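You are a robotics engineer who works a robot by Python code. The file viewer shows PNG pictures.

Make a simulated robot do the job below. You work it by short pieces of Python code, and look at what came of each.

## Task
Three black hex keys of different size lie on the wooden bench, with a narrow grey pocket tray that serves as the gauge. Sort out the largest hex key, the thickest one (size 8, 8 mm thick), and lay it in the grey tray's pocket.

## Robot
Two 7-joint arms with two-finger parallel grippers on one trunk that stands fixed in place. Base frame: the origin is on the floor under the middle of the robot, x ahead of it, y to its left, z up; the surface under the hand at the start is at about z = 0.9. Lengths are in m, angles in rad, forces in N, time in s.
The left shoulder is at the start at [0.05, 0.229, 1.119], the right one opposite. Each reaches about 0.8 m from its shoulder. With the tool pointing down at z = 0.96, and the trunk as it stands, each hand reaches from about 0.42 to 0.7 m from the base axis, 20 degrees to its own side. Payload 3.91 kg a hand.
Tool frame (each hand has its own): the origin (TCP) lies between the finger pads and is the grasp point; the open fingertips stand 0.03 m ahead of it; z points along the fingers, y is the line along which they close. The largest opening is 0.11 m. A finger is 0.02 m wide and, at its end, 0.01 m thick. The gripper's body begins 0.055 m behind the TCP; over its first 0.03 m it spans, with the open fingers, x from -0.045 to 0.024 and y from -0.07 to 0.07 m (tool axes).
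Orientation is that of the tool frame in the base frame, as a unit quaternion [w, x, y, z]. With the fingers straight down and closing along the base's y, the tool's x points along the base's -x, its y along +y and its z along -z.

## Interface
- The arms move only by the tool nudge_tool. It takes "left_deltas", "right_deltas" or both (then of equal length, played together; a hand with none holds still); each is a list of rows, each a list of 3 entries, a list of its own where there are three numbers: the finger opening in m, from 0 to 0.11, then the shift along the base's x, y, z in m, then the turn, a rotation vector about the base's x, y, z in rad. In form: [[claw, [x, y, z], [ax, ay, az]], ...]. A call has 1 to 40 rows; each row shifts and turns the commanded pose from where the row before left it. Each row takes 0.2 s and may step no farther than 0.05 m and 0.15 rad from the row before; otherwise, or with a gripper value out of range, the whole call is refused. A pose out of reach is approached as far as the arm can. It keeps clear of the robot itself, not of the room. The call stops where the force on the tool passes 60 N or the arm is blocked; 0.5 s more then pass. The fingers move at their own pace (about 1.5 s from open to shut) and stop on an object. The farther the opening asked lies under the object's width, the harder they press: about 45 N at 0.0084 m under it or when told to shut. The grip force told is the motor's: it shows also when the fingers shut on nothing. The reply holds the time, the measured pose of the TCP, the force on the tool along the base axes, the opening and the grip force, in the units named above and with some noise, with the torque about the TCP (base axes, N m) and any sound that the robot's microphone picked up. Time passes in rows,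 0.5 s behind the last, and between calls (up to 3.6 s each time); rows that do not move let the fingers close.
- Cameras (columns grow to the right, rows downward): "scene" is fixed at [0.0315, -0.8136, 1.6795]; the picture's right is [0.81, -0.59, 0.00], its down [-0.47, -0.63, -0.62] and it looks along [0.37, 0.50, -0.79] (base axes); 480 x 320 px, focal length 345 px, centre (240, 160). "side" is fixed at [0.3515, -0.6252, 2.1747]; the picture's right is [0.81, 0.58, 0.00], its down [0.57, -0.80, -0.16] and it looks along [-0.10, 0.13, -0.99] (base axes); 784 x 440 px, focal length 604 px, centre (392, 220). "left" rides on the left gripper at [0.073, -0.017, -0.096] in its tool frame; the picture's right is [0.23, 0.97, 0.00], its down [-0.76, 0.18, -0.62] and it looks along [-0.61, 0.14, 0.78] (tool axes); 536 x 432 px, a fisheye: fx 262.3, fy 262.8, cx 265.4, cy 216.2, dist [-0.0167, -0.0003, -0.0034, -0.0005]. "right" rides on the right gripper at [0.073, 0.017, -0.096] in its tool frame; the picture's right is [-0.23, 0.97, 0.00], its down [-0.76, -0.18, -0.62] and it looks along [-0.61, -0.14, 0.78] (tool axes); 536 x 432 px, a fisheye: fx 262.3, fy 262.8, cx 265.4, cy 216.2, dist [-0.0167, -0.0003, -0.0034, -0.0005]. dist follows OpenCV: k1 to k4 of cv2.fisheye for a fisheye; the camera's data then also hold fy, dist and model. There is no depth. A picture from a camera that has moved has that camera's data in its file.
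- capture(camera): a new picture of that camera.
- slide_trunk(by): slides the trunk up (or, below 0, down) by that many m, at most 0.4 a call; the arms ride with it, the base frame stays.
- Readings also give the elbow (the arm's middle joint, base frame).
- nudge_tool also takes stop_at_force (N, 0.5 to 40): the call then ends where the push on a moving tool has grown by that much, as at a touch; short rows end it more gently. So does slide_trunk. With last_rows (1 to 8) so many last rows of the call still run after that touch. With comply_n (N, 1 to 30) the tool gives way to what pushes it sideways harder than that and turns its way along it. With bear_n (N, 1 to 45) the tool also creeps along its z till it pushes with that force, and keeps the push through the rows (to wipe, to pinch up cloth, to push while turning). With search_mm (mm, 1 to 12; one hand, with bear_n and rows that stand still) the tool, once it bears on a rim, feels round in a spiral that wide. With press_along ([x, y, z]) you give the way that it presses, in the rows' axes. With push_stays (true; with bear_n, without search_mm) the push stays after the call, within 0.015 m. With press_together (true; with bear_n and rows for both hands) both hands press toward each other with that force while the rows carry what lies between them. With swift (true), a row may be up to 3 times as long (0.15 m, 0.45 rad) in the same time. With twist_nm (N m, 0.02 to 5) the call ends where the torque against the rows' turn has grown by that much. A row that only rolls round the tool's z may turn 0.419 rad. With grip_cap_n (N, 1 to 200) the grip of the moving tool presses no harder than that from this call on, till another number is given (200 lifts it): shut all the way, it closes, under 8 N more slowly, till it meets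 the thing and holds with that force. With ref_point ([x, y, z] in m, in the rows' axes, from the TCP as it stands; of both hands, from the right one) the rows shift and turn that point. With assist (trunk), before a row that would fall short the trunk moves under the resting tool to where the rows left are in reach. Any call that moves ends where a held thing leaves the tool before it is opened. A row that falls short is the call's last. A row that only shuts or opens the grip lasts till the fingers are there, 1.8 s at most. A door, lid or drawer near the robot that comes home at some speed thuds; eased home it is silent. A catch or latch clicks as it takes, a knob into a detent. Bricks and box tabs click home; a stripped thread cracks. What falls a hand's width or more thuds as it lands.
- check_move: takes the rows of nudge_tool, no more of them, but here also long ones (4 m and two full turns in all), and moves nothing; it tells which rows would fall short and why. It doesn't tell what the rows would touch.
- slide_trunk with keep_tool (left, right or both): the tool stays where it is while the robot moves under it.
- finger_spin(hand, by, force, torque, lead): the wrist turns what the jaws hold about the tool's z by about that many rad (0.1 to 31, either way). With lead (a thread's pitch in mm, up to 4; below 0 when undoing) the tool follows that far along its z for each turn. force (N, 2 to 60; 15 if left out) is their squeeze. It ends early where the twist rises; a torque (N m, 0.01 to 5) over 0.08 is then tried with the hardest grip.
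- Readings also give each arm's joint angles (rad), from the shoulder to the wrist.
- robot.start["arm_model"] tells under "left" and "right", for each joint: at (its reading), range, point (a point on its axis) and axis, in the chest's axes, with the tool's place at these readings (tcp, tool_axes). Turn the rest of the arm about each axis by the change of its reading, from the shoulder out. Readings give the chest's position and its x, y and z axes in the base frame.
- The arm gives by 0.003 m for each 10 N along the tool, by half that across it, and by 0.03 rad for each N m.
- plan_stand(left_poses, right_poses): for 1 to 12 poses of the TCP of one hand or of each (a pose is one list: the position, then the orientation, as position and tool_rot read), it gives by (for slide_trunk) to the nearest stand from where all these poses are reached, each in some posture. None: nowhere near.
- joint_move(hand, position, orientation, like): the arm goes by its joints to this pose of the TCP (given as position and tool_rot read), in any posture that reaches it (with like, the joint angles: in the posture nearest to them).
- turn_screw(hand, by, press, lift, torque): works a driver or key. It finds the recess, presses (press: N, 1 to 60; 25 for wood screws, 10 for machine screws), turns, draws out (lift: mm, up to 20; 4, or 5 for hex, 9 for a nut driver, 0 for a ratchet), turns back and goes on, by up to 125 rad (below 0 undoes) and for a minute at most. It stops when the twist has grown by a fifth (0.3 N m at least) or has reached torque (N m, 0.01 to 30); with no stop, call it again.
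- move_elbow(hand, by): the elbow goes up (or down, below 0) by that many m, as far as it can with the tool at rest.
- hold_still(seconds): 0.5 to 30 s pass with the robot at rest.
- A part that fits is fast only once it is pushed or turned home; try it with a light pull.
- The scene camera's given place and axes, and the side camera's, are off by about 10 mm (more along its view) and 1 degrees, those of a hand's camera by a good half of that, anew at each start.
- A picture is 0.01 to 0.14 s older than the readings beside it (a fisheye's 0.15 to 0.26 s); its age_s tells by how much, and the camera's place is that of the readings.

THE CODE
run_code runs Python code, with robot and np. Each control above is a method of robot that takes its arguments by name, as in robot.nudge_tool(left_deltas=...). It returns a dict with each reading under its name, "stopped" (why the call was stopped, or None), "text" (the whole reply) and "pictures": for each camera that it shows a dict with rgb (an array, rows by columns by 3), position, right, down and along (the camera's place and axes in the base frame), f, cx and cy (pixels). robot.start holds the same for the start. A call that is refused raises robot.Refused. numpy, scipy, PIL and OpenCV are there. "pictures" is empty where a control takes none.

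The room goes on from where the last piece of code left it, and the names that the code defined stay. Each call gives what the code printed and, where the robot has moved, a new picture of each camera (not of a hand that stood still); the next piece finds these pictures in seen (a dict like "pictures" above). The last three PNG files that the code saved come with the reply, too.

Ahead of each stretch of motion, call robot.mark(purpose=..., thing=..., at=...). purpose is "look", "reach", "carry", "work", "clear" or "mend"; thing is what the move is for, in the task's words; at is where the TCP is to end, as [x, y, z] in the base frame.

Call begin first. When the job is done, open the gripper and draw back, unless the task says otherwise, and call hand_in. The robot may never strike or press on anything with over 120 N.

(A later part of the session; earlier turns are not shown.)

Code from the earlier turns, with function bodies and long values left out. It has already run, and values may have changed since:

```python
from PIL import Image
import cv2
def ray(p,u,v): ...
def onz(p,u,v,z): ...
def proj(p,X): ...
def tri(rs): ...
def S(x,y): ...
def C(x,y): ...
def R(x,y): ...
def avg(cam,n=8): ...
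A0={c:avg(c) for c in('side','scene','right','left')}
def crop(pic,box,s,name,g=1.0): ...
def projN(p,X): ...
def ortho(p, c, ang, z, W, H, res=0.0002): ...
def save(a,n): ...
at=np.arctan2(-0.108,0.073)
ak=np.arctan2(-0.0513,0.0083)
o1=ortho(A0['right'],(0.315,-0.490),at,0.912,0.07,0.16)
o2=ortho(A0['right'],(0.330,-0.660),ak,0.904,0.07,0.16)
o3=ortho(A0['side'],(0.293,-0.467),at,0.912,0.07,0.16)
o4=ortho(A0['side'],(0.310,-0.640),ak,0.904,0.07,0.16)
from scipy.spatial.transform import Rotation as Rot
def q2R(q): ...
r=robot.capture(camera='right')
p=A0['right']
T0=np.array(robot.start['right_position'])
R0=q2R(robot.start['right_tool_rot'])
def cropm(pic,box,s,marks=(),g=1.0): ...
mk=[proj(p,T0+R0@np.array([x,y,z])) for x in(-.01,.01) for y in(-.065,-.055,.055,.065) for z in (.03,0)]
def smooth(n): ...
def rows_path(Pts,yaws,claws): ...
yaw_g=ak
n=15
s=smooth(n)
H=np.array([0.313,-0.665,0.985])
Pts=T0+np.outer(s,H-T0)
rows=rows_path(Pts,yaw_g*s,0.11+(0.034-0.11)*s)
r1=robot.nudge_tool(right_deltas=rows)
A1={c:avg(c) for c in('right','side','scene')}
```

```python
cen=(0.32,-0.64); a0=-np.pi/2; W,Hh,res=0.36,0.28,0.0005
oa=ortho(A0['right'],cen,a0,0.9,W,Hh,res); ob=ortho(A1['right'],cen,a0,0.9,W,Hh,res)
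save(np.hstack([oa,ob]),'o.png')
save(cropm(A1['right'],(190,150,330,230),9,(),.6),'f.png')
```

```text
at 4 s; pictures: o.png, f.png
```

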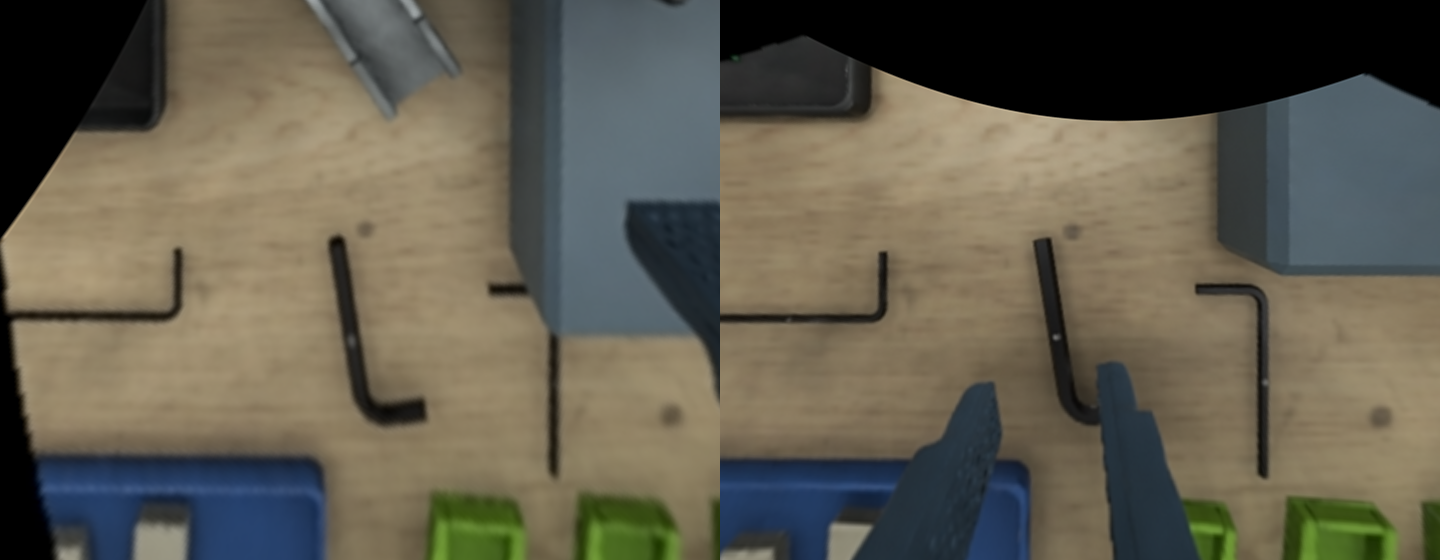

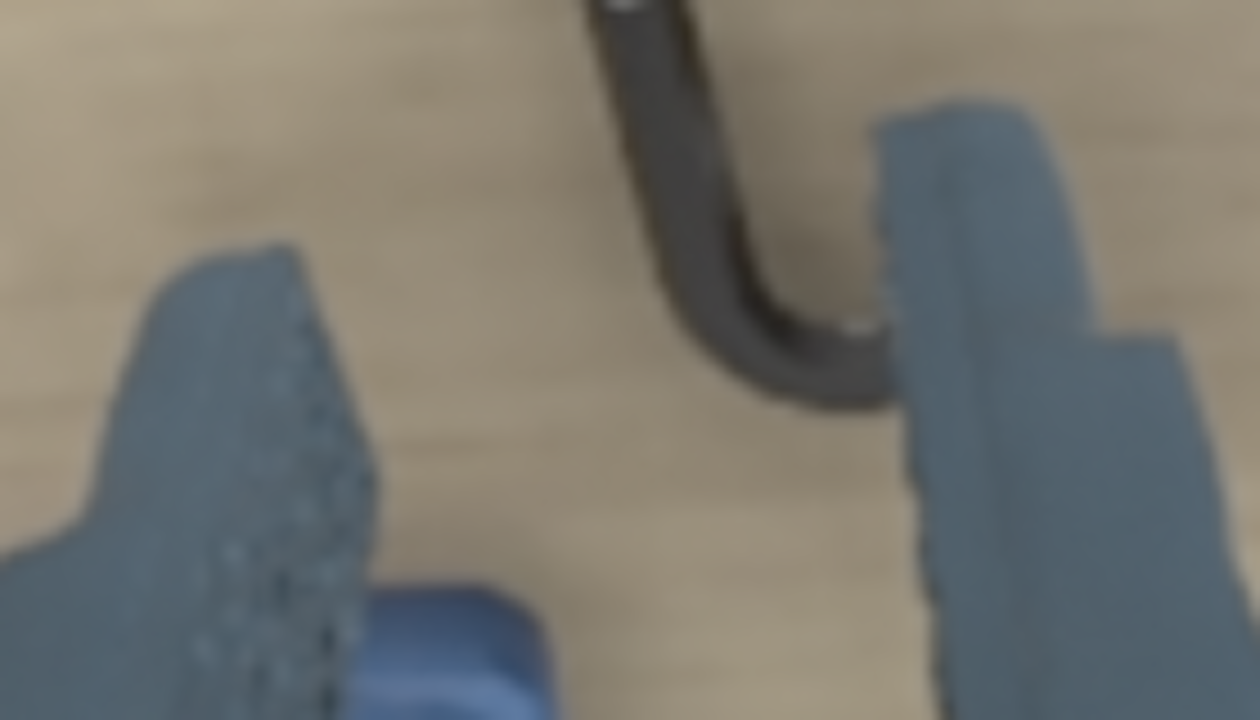

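```python
from scipy.optimize import least_squares
T1=np.array(r1['right_position']); R1=q2R(r1['right_tool_rot'])
def corr(p,x):
    # x: shift (camera axes), turn (camera axes)
    M=np.stack([p['right'],p['down'],p['along']],1); U,_,Vt=np.linalg.svd(M); M=U@Vt
    q=dict(p); q['position']=p['position']+M@x[:3]; M=M@Rot.from_rotvec(x[3:6]).as_matrix()
    q['right'],q['down'],q['along']=M.T; return q
def intool(p,T,Rm):
    q=dict(p); q['position']=Rm.T@(p['position']-T)
    for k in('right','down','along'): q[k]=Rm.T@p[k]
    return q
c0=intool(A0['right'],T0,R0); c1=intool(A1['right'],T1,R1)
for k in('position','right','down','along'): print(k,c0[k],c1[k])
CT=dict(c0)
for k in('position','right','down','along'): CT[k]=(c0[k]+c1[k])/2
def o2w(c,ang,z,W,H,res,u,v):
    d=np.array([np.cos(ang),np.sin(ang),0]); r=np.array([-np.sin(ang),np.cos(ang),0])
    return np.array([c[0],c[1],z])+(u*res-W/2)*r+(v*res-H/2)*d
def match(pa,pb,x,z,cen,W,Hh,res=0.0005,h=22,sr=18,thr=.7,step=16):
    qa,qb=corr(pa,x),corr(pb,x)
    oa=ortho(qa,cen,a0,z,W,Hh,res); ob=ortho(qb,cen,a0,z,W,Hh,res)
    def wood(o): return (o[...,0]-o[...,2]>14)&(o[...,0]>85)&(o[...,0]>o[...,1])
    def bp(o):
        g=np.log(o.mean(2)+5).astype(np.float32); m=cv2.erode(wood(o).astype(np.uint8),np.ones((7,7))).astype(np.float32)
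        return (cv2.GaussianBlur(g,(0,0),1.5)-cv2.GaussianBlur(g*m,(0,0),7)/(cv2.GaussianBlur(m,(0,0),7)+1e-6))*m,m
    (ga,ma),(gb,mb)=bp(oa),bp(ob); out=[]
    for v in range(h+sr,ga.shape[0]-h-sr,step):
        for u in range(h+sr,ga.shape[1]-h-sr,step):
            if ma[v-h:v+h+1,u-h:u+h+1].min()<1: continue
            cc=cv2.matchTemplate(gb[v-h-sr:v+h+sr+1,u-h-sr:u+h+sr+1],ga[v-h:v+h+1,u-h:u+h+1],cv2.TM_CCOEFF_NORMED)
            j,i=np.unravel_index(cc.argmax(),cc.shape)
            if cc[j,i]<thr or min(i,j)==0 or max(i,j)==2*sr: continue
            if mb[v+j-sr-h:v+j-sr+h+1,u+i-sr-h:u+i-sr+h+1].min()<1: continue
            di=.5*(cc[j,i-1]-cc[j,i+1])/(cc[j,i-1]-2*cc[j,i]+cc[j,i+1]); dj=.5*(cc[j-1,i]-cc[j+1,i])/(cc[j-1,i]-2*cc[j,i]+cc[j+1,i])
            out.append((proj(qa,o2w(cen,a0,z,W,Hh,res,u,v)),proj(qb,o2w(cen,a0,z,W,Hh,res,u+i-sr+di,v+j-sr+dj))))
    return np.array(out)
def onzN(p,uv,z):
    K=np.array([[p['f'],0,p['cx']],[0,p['fy'],p['cy']],[0,0,1.]])
    xy=cv2.fisheye.undistortPoints(np.ascontiguousarray(uv,float)[:,None,:],K,np.array(p['dist'],float))[:,0]
    d=xy[:,:1]*p['right']+xy[:,1:]*p['down']+p['along']
    return p['position']+d*((z-p['position'][2])/d[:,2:])
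def px(box,s,x,y): return np.array([box[0]+x/s-.5,box[1]+y/s-.5])
FT=[(px((110,170),8,452,163),1,-.055),(px((110,170),8,548,353),-1,-.055),(px((340,135),8,826-720,135),1,.055),(px((340,135),8,842-720,375),-1,.055),
    (px((190,150),9,295,241),1,-.0177),(px((190,150),9,381,472),-1,-.0177),(px((190,150),9,870,124),1,.0177)]
def resid(v,pairs):
    x=v[:6]; z=v[6]; hw=v[7]; e=[]
    for pa,pb,M in pairs:
        e.append(((onzN(corr(pa,x),M[:,0],z)-onzN(corr(pb,x),M[:,1],z))[:,:2]/0.0003/np.sqrt(max(1,len(M)/20))).ravel())
    ct=corr(CT,x)
    for uv,sx,y in FT: e.append((proj(ct,[sx*hw,y,.03])-uv)/.5)
    e.append(x[:3]/.004); e.append(x[3:]/.007); e.append([(hw-.01)/.001])
    return np.concatenate(e)
v=np.r_[np.zeros(6),.9,.01]
for it in range(2):
    M01=match(A0['right'],A1['right'],v[:6],v[6],cen,0.40,0.28,sr=18 if it==0 else 6)
    sol=least_squares(resid,v,args=([(A0['right'],A1['right'],M01)],),loss='soft_l1',x_scale=.001); v=sol.x
    print(len(M01),v,np.sqrt(np.diag(np.linalg.inv(sol.jac.T@sol.jac))))
print(sol.fun[-19:])
d=onzN(corr(A0['right'],v),M01[:,0],v[6])-onzN(corr(A1['right'],v),M01[:,1],v[6]); print(d.mean(0),d.std(0))
q0,q1=corr(A0['right'],v),corr(A1['right'],v); zt=v[6]
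print('dot',tri([ray(q0,*R(242,491)),ray(q1,518/2-.5,297/2-.5)]))
o=ortho(q1,(0.313,-0.665),ak,zt+.004,0.10,0.13,0.000125)
o_=ortho(q0,(0.313,-0.665),ak,zt+.004,0.10,0.13,0.000125)
save(255*(np.hstack([o,o_])/255)**.7,'o.png')
```

```text
position [ 0.0734  0.0164 -0.0958] [ 0.0729  0.0173 -0.0962]
right [-0.2289  0.9734  0.0005] [-0.228   0.9736  0.0008]
down [-0.7609 -0.1786 -0.6239] [-0.7611 -0.1778 -0.6239]
along [-0.6072 -0.1433  0.7816] [-0.6073 -0.1429  0.7815]
368 [ 0.0053 -0.0005 -0.0018  0.0096 -0.0042 -0.0084  0.8991  0.0094] [0.0002 0.0002 0.0005 0.0009 0.0013 0.001  0.0007 0.0002]
398 [ 0.0054 -0.0005 -0.0017  0.0093 -0.0044 -0.0083  0.8991  0.0094] [0.0002 0.0002 0.0005 0.0009 0.0013 0.001  0.0006 0.0002]
[ 0.5094  0.5159 -0.0904  1.0551 -0.7604 -0.6472  2.1776 -0.1622  2.48
  2.0684 -0.7542  0.2296  1.3384 -0.1236 -0.4363  1.3302 -0.6305 -1.1896
 -0.5915]
[0. 0. 0.] [0.0003 0.0003 0.    ]
dot (array([ 0.3125, -0.6625,  0.9072]), [0.0001, 0.0001])
at 4 s; pictures: o.png
```

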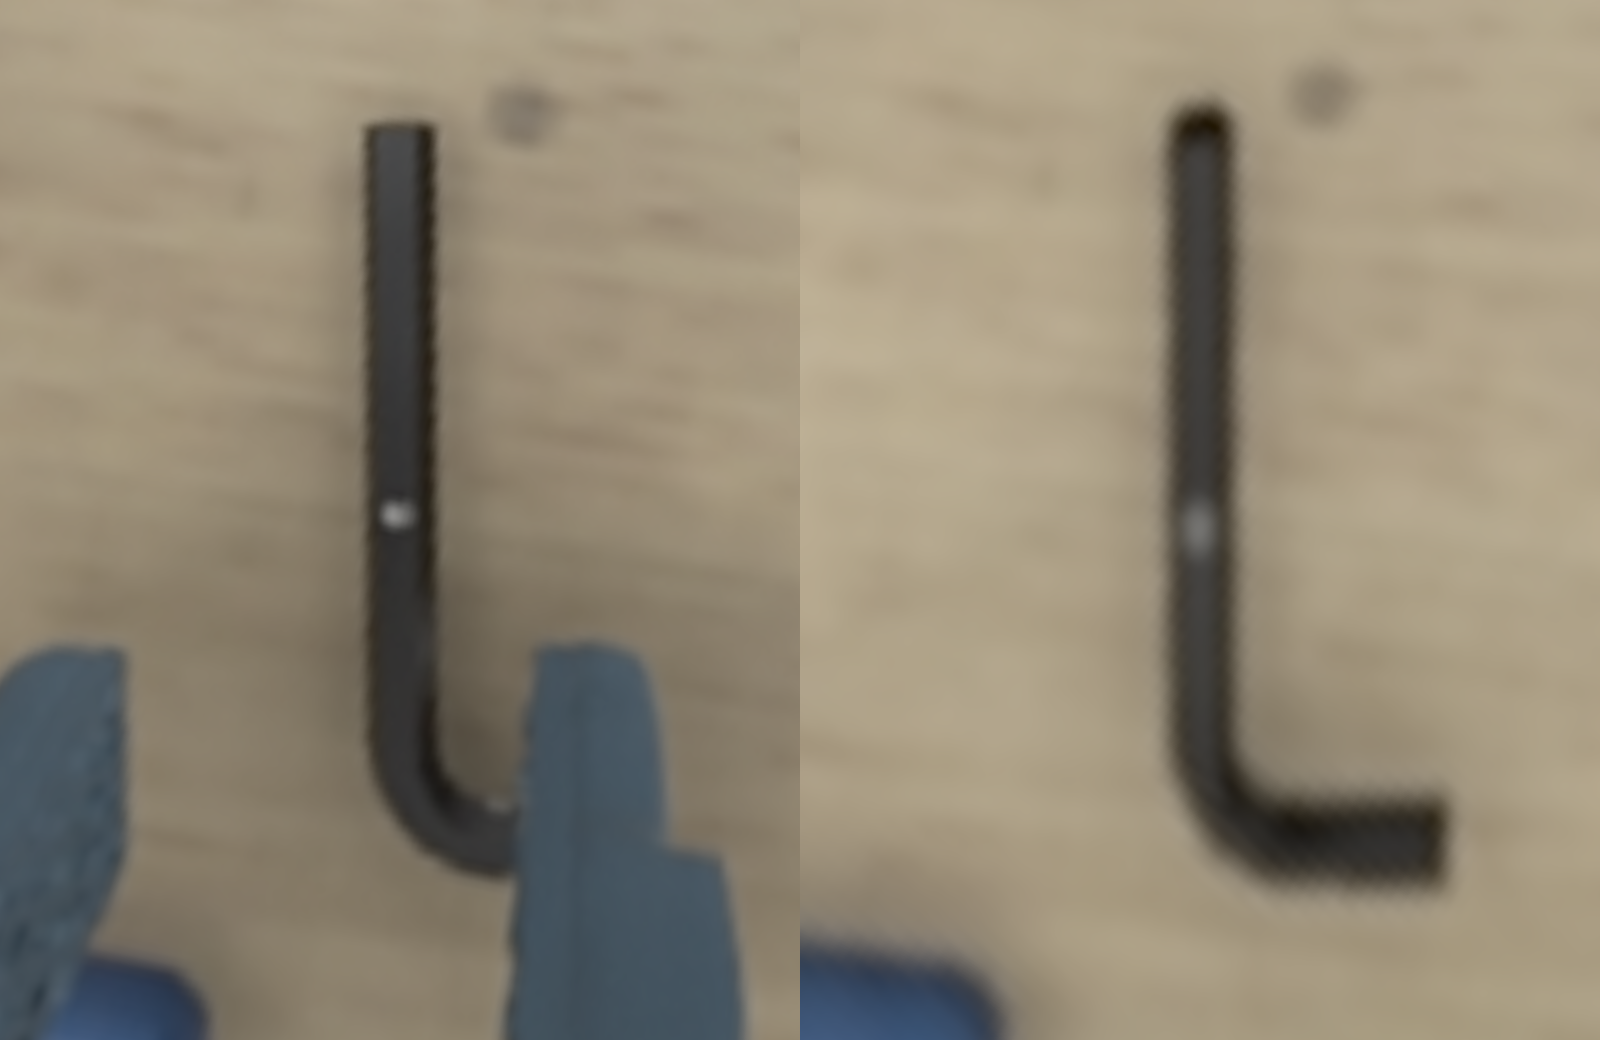

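```python
G=np.array([0.3135,-0.668,0.9308])
robot.mark(purpose='reach',thing='largest hex key',at=G.tolist())
s=smooth(7); Pts=H+np.outer(s,G-H)
rows=rows_path(Pts,0*s,0.034+(0.026-0.034)*s)+[[0.026,[0,0,0],[0,0,0]],[0.0,[0,0,0],[0,0,0]]]
r2=robot.nudge_tool(right_deltas=rows,grip_cap_n=25)
print(r2['text'])
A2={c:avg(c,4) for c in('right',)}
save(cropm(A2['right'],(150,40,390,300),4,(),.7),'r2.png')
```

```text
t: 6.7
left_position: [0.3453, -0.0618, 1.2006]
left_tool_rot: [0.0, 0.0, 1.0, 0.0]
left_contact_force: [0.2, 0.6, -0.9]
left_mean force: [0.09, -0.12, -0.01]
left_moment: [-0.01, 0.0, 0.02]
left_grip_width: 0.1098
left_finger_force: 0.1
left_joint angles: [2.042, -0.002, -1.216, 1.374, -1.14, 1.972, -1.592]
left_elbow: [0.3224, 0.2118, 1.2659]
right_position: [0.3124, -0.667, 0.9307]
right_tool_rot: [-0.002, 0.647, 0.762, 0.001]
right_contact_force: [-0.2, 0.2, 0.0]
right_mean force: [-0.03, 0.01, -0.04]
right_moment: [0.02, 0.02, -0.03]
right_grip_width: 0.0002
right_finger_force: 5.8
right_joint angles: [0.339, 1.766, -0.597, 1.281, -1.316, 1.391, -2.135]
right_elbow: [0.0521, -0.5375, 1.1702]
right joints allow a turn about the tool's z of: [6.109, -0.873]
trunk travel left (down, up): [-0.339, 0.164]
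chest position: [-0.0003, -0.0006, 1.1181]
chest axes: [[1.0, 0.0, 0.0], [0.0, 1.0, 0.0], [0.0, 0.0, 1.0]]
at 7 s; pictures: scene, right, side, r2.png
```

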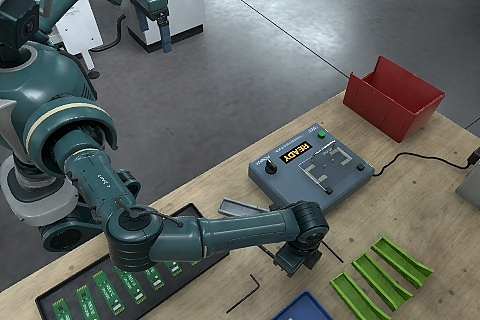

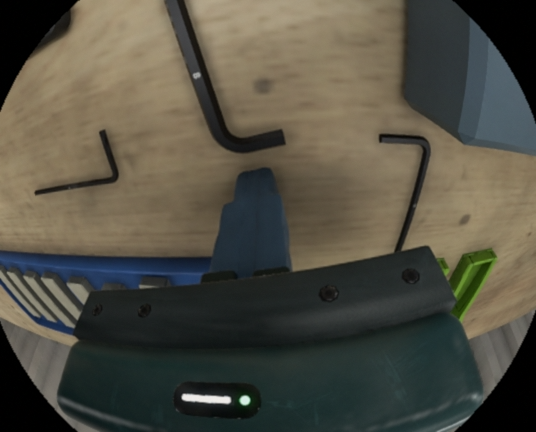

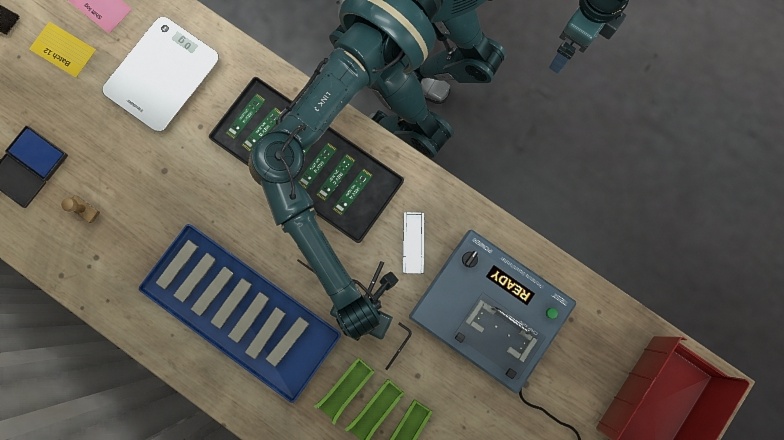

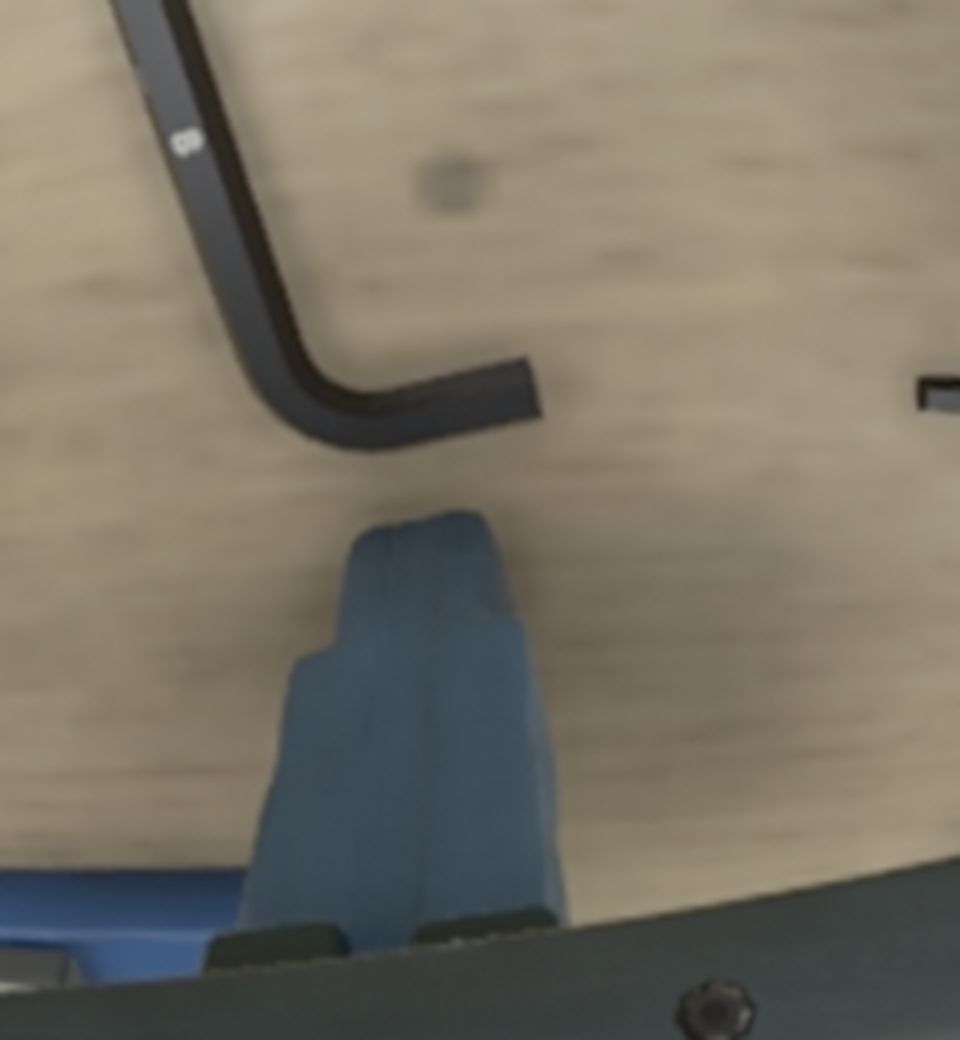

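```python
print({k:r2[k] for k in r2 if k not in('pictures','text') and not k.startswith('left')})
A2={c:avg(c,8) for c in('right','side','scene')}
T2=np.array(r2['right_position']); R2=q2R(r2['right_tool_rot'])
print(A2['right']['position'], r2['pictures'].keys())
M12=match(A1['right'],A2['right'],v[:6],v[6],cen,0.40,0.28,sr=8)
M02=match(A0['right'],A2['right'],v[:6],v[6],cen,0.40,0.28,sr=8)
prs=[(A0['right'],A1['right'],M01),(A1['right'],A2['right'],M12),(A0['right'],A2['right'],M02)]
sol=least_squares(resid,v,args=(prs,),loss='soft_l1',x_scale=.001); v2=sol.x
print(len(M12),len(M02),v2,np.sqrt(np.diag(np.linalg.inv(sol.jac.T@sol.jac))))
for pa,pb,M in prs:
    d=onzN(corr(pa,v2),M[:,0],v2[6])-onzN(corr(pb,v2),M[:,1],v2[6]); print(d.mean(0),d.std(0))
q2=corr(A2['right'],v2)
save(255*(ortho(q2,(0.295,-0.615),ak,v2[6]+.004,0.12,0.14,0.000125)/255)**.7,'o.png')
save(np.hstack([cropm(A0['side'],(290,200,440,380),5),cropm(A2['side'],(290,200,440,380),5)]),'side.png')
save(np.hstack([cropm(A1['scene'],(210,180,360,310),5,(),.7),cropm(A2['scene'],(210,180,360,310),5,(),.7)]),'scene.png')
```

```text
{'stopped': None, 't': 6.7, 'right_position': [0.3124, -0.667, 0.9307], 'right_tool_rot': [-0.002, 0.647, 0.762, 0.001], 'right_contact_force': [-0.2, 0.2, 0.0], 'right_mean force': [-0.03, 0.01, -0.04], 'right_moment': [0.02, 0.02, -0.03], 'right_grip_width': 0.0002, 'right_finger_force': 5.8, 'right_joint angles': [0.339, 1.766, -0.597, 1.281, -1.316, 1.391, -2.135], 'right_elbow': [0.0521, -0.5375, 1.1702], "right joints allow a turn about the tool's z of": [6.109, -0.873], 'trunk travel left (down, up)': [-0.339, 0.164], 'chest position': [-0.0003, -0.0006, 1.1181], 'chest axes': [[1.0, 0.0, 0.0], [0.0, 1.0, 0.0], [0.0, 0.0, 1.0]]}
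[ 0.3181 -0.5948  1.0263] dict_keys([])
397 333 [ 0.0057 -0.0012 -0.002   0.0043 -0.0077 -0.0027  0.8969  0.0095] [0.0002 0.0003 0.0004 0.0006 0.0011 0.001  0.0005 0.0002]
[-0.0003 -0.0003  0.    ] [0.0007 0.0003 0.    ]
[0.0006 0.0007 0.    ] [0.001  0.0004 0.    ]
[0.0002 0.0004 0.    ] [0.0004 0.0005 0.    ]
at 7 s; pictures: o.png, side.png, scene.png
```

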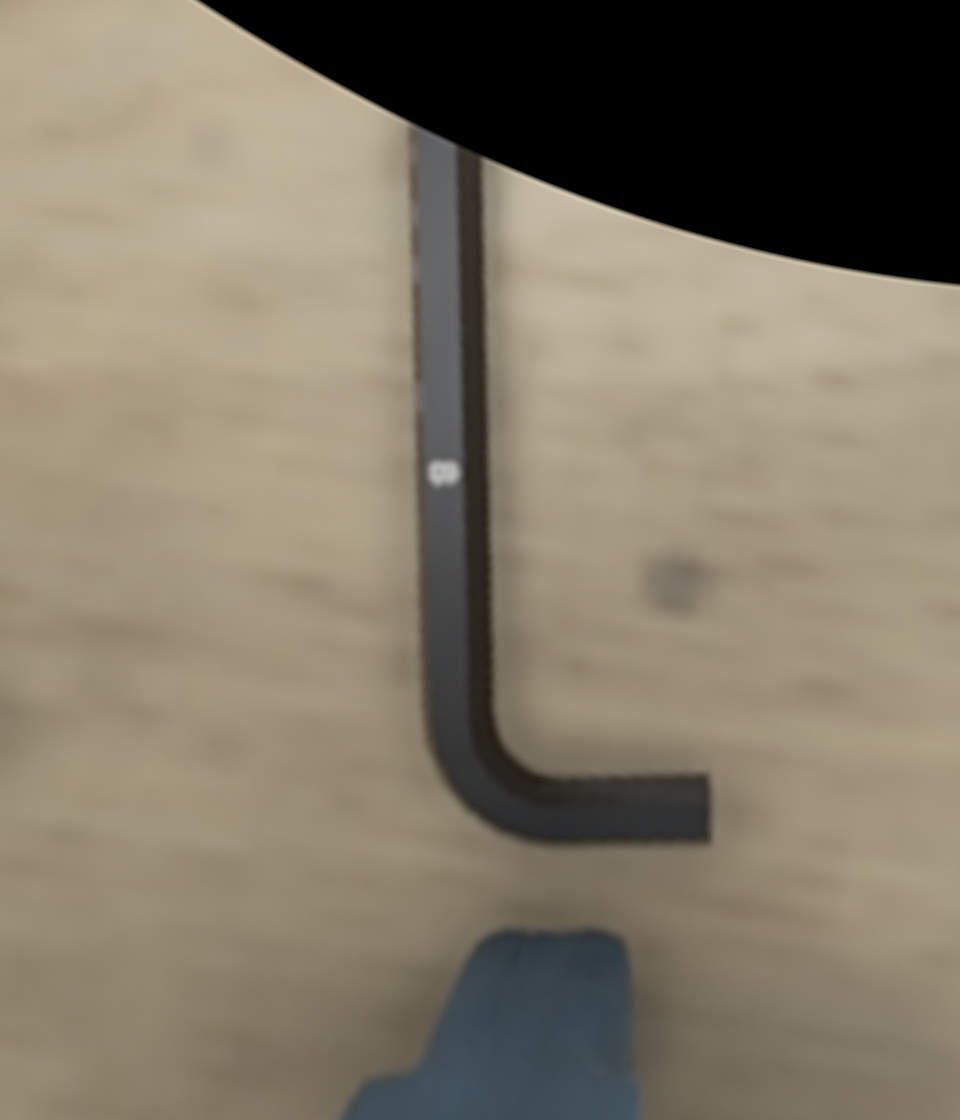

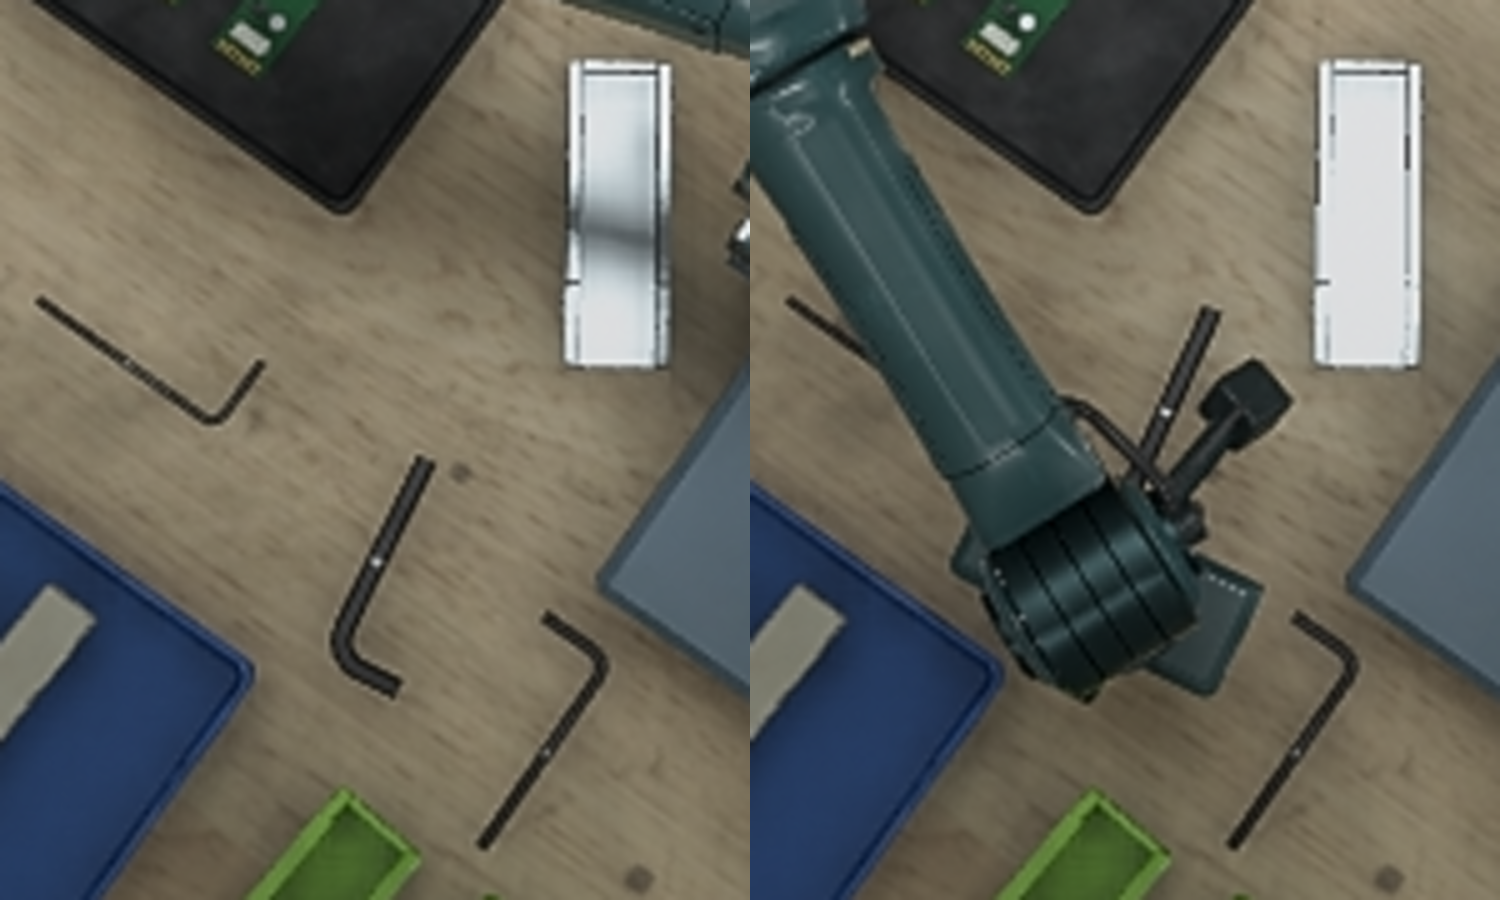

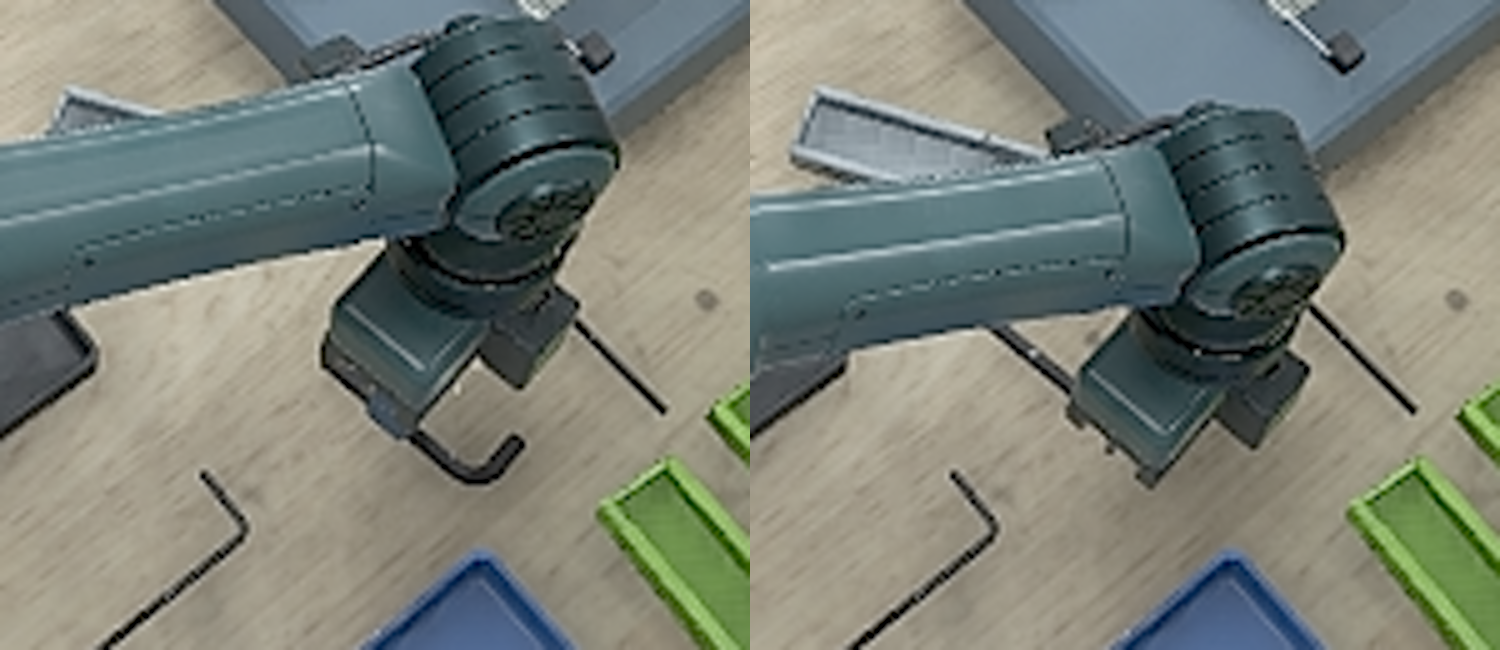

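```python
print({k:x for k,x in seen['right'].items() if k in('position','right','down','along','age_s')})
for i in range(3): 
    pp=robot.capture(camera='right')['pictures']['right']; print(pp['position'],pp['along'],pp['age_s'])
c2=intool(A2['right'],T2,R2); print([c2[k] for k in('position','right','down','along')])
def shift(p,w):
    q=dict(p); q['position']=p['position']+w[:3]; Rr=Rot.from_rotvec(w[3:6]).as_matrix()
    for k in('right','down','along'): q[k]=Rr@p[k]
    return q
def resid2(v,views,pairs):
    x=v[:6]; z=v[6]; hw=v[7]; e=[]; ws=v[8:].reshape(-1,6)
    Q=[shift(corr(p,x),w) for p,w in zip(views,ws)]
    for a,b,M in pairs:
        e.append(((onzN(Q[a],M[:,0],z)-onzN(Q[b],M[:,1],z))[:,:2]/0.0003/np.sqrt(max(1,len(M)/30))).ravel())
    ct=corr(CT,x)
    for uv,sx,y in FT: e.append((proj(ct,[sx*hw,y,.03])-uv)/.6)
    e.append(x[:3]/.004); e.append(x[3:]/.007); e.append([(hw-.01)/.001])
    e.append((ws[:,:3]/.0008).ravel()); e.append((ws[:,3:]/.002).ravel())
    return np.concatenate(e)
views=[A0['right'],A1['right'],A2['right']]; prs=[(0,1,M01),(1,2,M12),(0,2,M02)]
sol=least_squares(resid2,np.r_[v,np.zeros(18)],args=(views,prs),loss='soft_l1',x_scale=.001); v3=sol.x
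print(v3[:8],np.sqrt(np.diag(np.linalg.inv(sol.jac.T@sol.jac)))[:8]); print(v3[8:].reshape(-1,6))
Q=[shift(corr(p,v3),w) for p,w in zip(views,v3[8:].reshape(-1,6))]
for a,b,M in prs:
    d=onzN(Q[a],M[:,0],v3[6])-onzN(Q[b],M[:,1],v3[6]); print(d.mean(0),d.std(0))
print('old 8',tri([ray(Q[0],*R(242,491)),ray(Q[1],518/2-.5,297/2-.5)]))
print('new 8',onz(Q[2],*px((150,40),4,187,142),v3[6]+.008))
save(255*(ortho(Q[2],(0.291,-0.610),ak,v3[6]+.004,0.12,0.14,0.000125)/255)**.7,'o.png')
```

```text
{'position': array([ 0.3181, -0.5948,  1.0263]), 'right': array([ 0.9978, -0.0667, -0.0039]), 'down': array([-0.0499, -0.7821,  0.6211]), 'along': array([-0.0445, -0.6195, -0.7837]), 'age_s': 0.19}
[ 0.3181 -0.5948  1.0263] [-0.0445 -0.6195 -0.7837] 0.19
[ 0.3181 -0.5948  1.0263] [-0.0445 -0.6195 -0.7837] 0.19
[ 0.3181 -0.5948  1.0263] [-0.0445 -0.6195 -0.7837] 0.19
[array([ 0.0707,  0.0172, -0.0953]), array([-0.2276,  0.9738,  0.0019]), array([-0.761 , -0.1767, -0.6242]), array([-0.6075, -0.1435,  0.7812])]
[ 0.005  -0.001  -0.0015  0.0054 -0.0019 -0.0047  0.8971  0.0093] [0.0004 0.0003 0.0005 0.0016 0.0026 0.0029 0.0016 0.0002]
[[-0.001  -0.0013  0.0008  0.0028  0.0001  0.001 ]
 [ 0.0001 -0.     -0.0014  0.0011  0.0011 -0.0012]
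 [ 0.0007  0.0015  0.0001  0.      0.0005 -0.0007]]
[-0.  0.  0.] [0.0002 0.0001 0.    ]
[-0.  0.  0.] [0.0002 0.0001 0.    ]
[ 0. -0.  0.] [0.0003 0.0002 0.    ]
old 8 (array([ 0.3126, -0.6627,  0.9056]), [0.0002, 0.0002])
new 8 [ 0.2903 -0.6035  0.9051]
at 7 s; pictures: o.png
```

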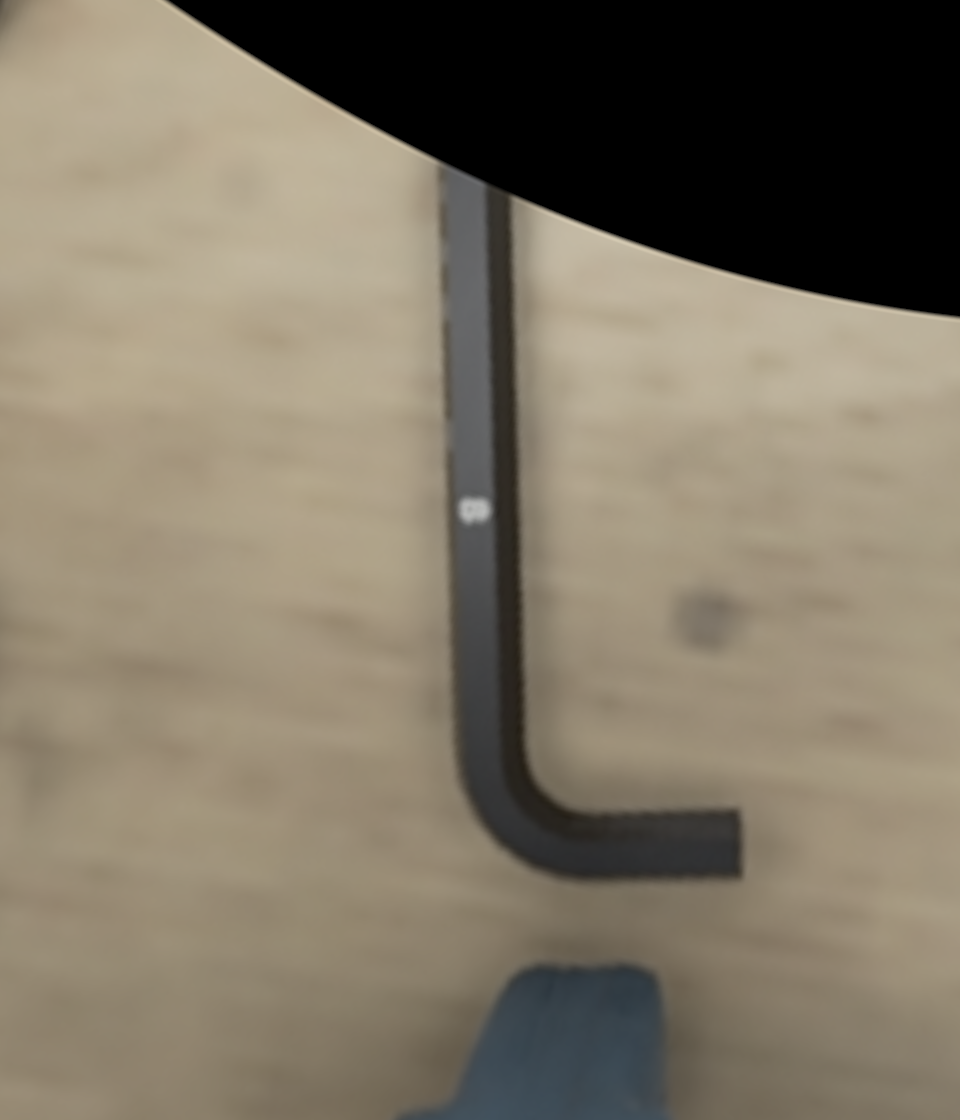

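```python
from scipy.interpolate import PchipInterpolator
G2=np.array([0.2916,-0.6095,0.929]); ak2=ak+np.radians(1.4)
robot.mark(purpose='mend',thing='largest hex key',at=G2.tolist())
H2=np.array([G2[0],G2[1],0.936])
def bez(Pc,s):
    Pc=np.array(Pc); s=s[:,None]
    return (1-s)**3*Pc[0]+3*(1-s)**2*s*Pc[1]+3*(1-s)*s**2*Pc[2]+s**3*Pc[3]
s=smooth(12)
Pts=bez([G,G+[0,0,.034],H2+[0,0,.03],H2],s)
claws=np.minimum(1,np.arange(13)/5)*0.03
print(np.c_[Pts,claws])
r3=robot.nudge_tool(right_deltas=rows_path(Pts,(ak2-ak)*s,claws))
def show(r): print({k:r[k] for k in r if k not in('pictures','text','chest axes') and not k.startswith('left')})
show(r3)
A3={c:avg(c,4) for c in('right',)}
save(cropm(A3['right'],(150,40,390,300),4,(),.7),'r2.png')
ct=corr(CT,v3); ct['f32']=A3['right']['f32']
```

```text
[[ 0.3135 -0.668   0.9308  0.    ]
 [ 0.3135 -0.6679  0.9328  0.006 ]
 [ 0.3132 -0.6671  0.9378  0.012 ]
 [ 0.3121 -0.6642  0.9443  0.018 ]
 [ 0.3098 -0.6582  0.9507  0.024 ]
 [ 0.3065 -0.6494  0.9553  0.03  ]
 [ 0.3025 -0.6388  0.9574  0.03  ]
 [ 0.2986 -0.6281  0.9565  0.03  ]
 [ 0.2953 -0.6193  0.953   0.03  ]
 [ 0.293  -0.6133  0.9478  0.03  ]
 [ 0.2919 -0.6104  0.9422  0.03  ]
 [ 0.2916 -0.6096  0.9377  0.03  ]
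 [ 0.2916 -0.6095  0.936   0.03  ]]
{'stopped': None, 't': 9.3, 'right_position': [0.2917, -0.6099, 0.9366], 'right_tool_rot': [0.0, 0.641, 0.768, -0.002], 'right_contact_force': [0.4, 0.1, -0.1], 'right_moment': [-0.02, -0.02, 0.01], 'right_grip_width': 0.0305, 'right_finger_force': 0.1, 'right_joint angles': [0.431, 1.955, -0.801, 1.614, -1.222, 1.237, -1.993], 'right_elbow': [0.0176, -0.5234, 1.2182], "right joints allow a turn about the tool's z of": [5.76, -1.047], 'trunk travel left (down, up)': [-0.339, 0.164], 'chest position': [-0.0003, -0.0006, 1.1181]}
at 9 s; pictures: scene, right, side, r2.png
```

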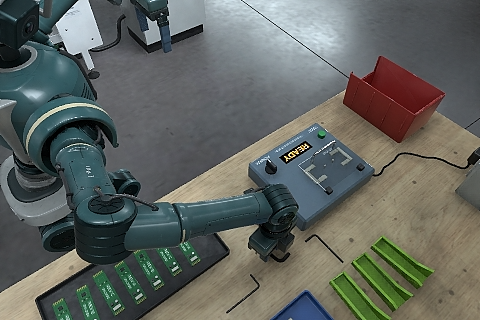

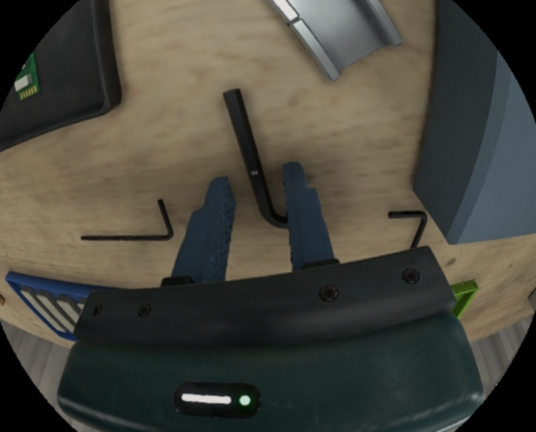

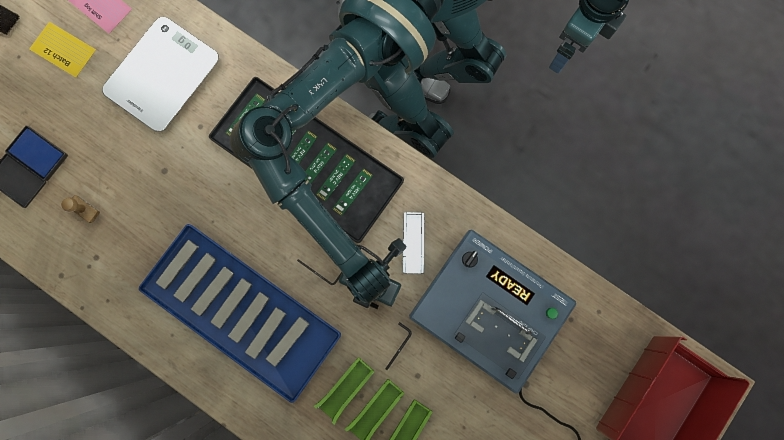

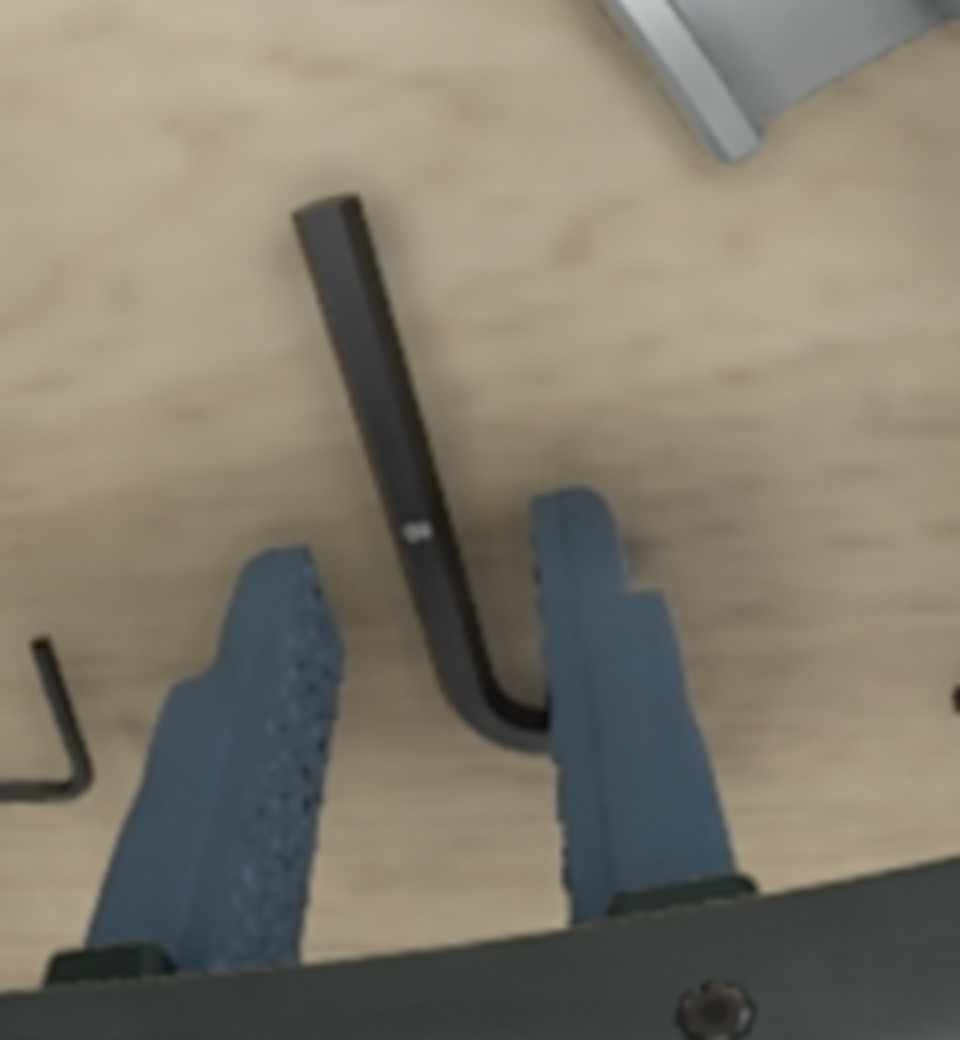

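```python
robot.mark(purpose='reach',thing='largest hex key',at=G2.tolist())
rows=[[max(0.02,0.03-0.0035*(i+1)),[0,0,-0.0013],[0,0,0]] for i in range(10)]+[[0.02,[0,0,0.0012],[0,0,0]]]
r4=robot.nudge_tool(right_deltas=rows,stop_at_force=3,last_rows=1)
show(r4)
pp=robot.capture(camera='right')['pictures']['right']
save(cropm(pp,(150,40,390,300),4,(),.7),'r2.png')
```

```text
{'stopped': None, 't': 11.8, 'right_position': [0.2927, -0.6096, 0.9306], 'right_tool_rot': [0.0, 0.638, 0.77, -0.001], 'right_contact_force': [0.0, -0.9, -1.0], 'right_moment': [-0.02, 0.02, -0.01], 'right_grip_width': 0.0199, 'right_finger_force': 0.0, 'right_joint angles': [0.428, 1.946, -0.808, 1.613, -1.227, 1.229, -1.998], 'right_elbow': [0.0202, -0.5221, 1.2149], "right joints allow a turn about the tool's z of": [5.76, -1.047], 'a touch in row 8; it went on from row 11': '', 'trunk travel left (down, up)': [-0.339, 0.164], 'chest position': [-0.0003, -0.0006, 1.1181]}
at 12 s; pictures: scene, right, side, r2.png
```

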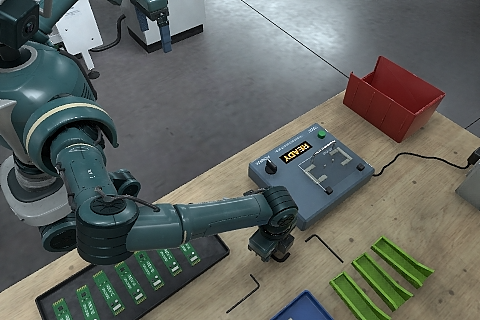

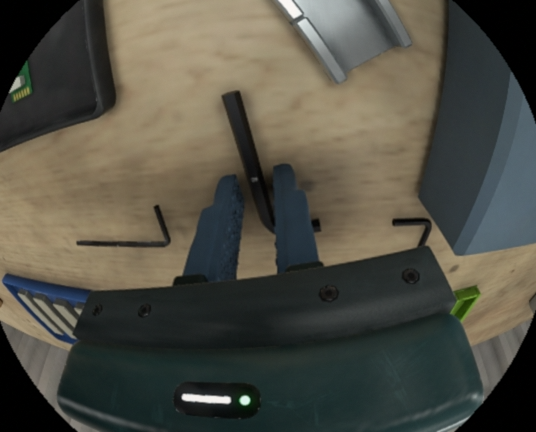

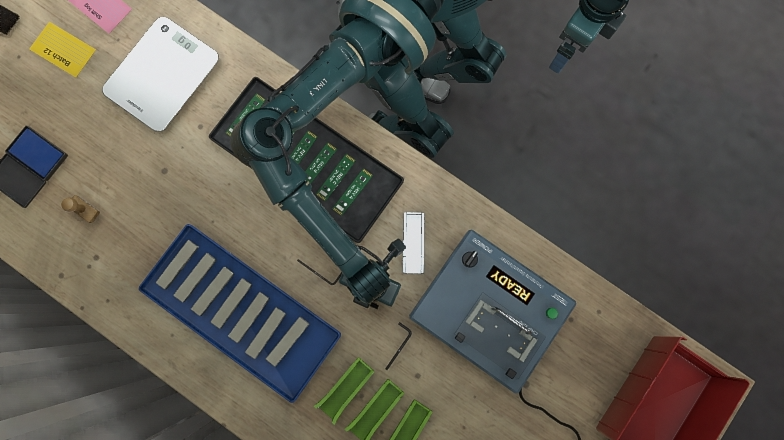

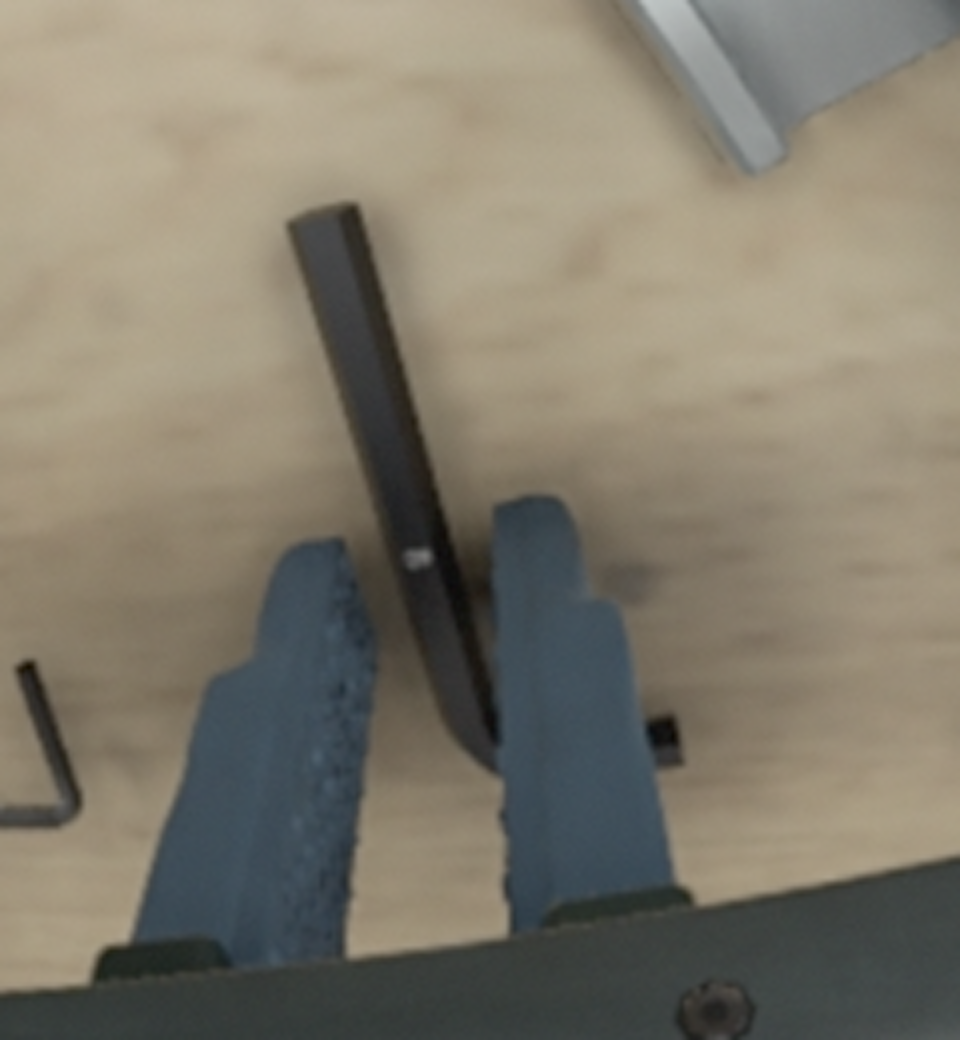

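```python
r5=robot.nudge_tool(right_deltas=[[0.0,[0,0,0],[0,0,0]]],grip_cap_n=15)
show(r5)
A5={'right':avg('right',8)}
save(cropm(A5['right'],(170,0,430,270),4,(),.7),'r2.png')
```

```text
{'stopped': None, 't': 13.0, 'right_position': [0.2927, -0.6097, 0.9305], 'right_tool_rot': [0.0, 0.638, 0.77, -0.001], 'right_contact_force': [0.3, 0.8, -0.1], 'right_mean force': [0.2, 0.11, -0.05], 'right_moment': [0.02, 0.0, 0.02], 'right_grip_width': 0.0076, 'right_finger_force': 29.3, 'right_joint angles': [0.428, 1.946, -0.806, 1.613, -1.227, 1.229, -1.998], 'right_elbow': [0.0202, -0.5221, 1.2149], "right joints allow a turn about the tool's z of": [5.76, -1.047], 'trunk travel left (down, up)': [-0.339, 0.164], 'chest position': [-0.0003, -0.0006, 1.1181]}
at 13 s; pictures: scene, right, side, r2.png
```

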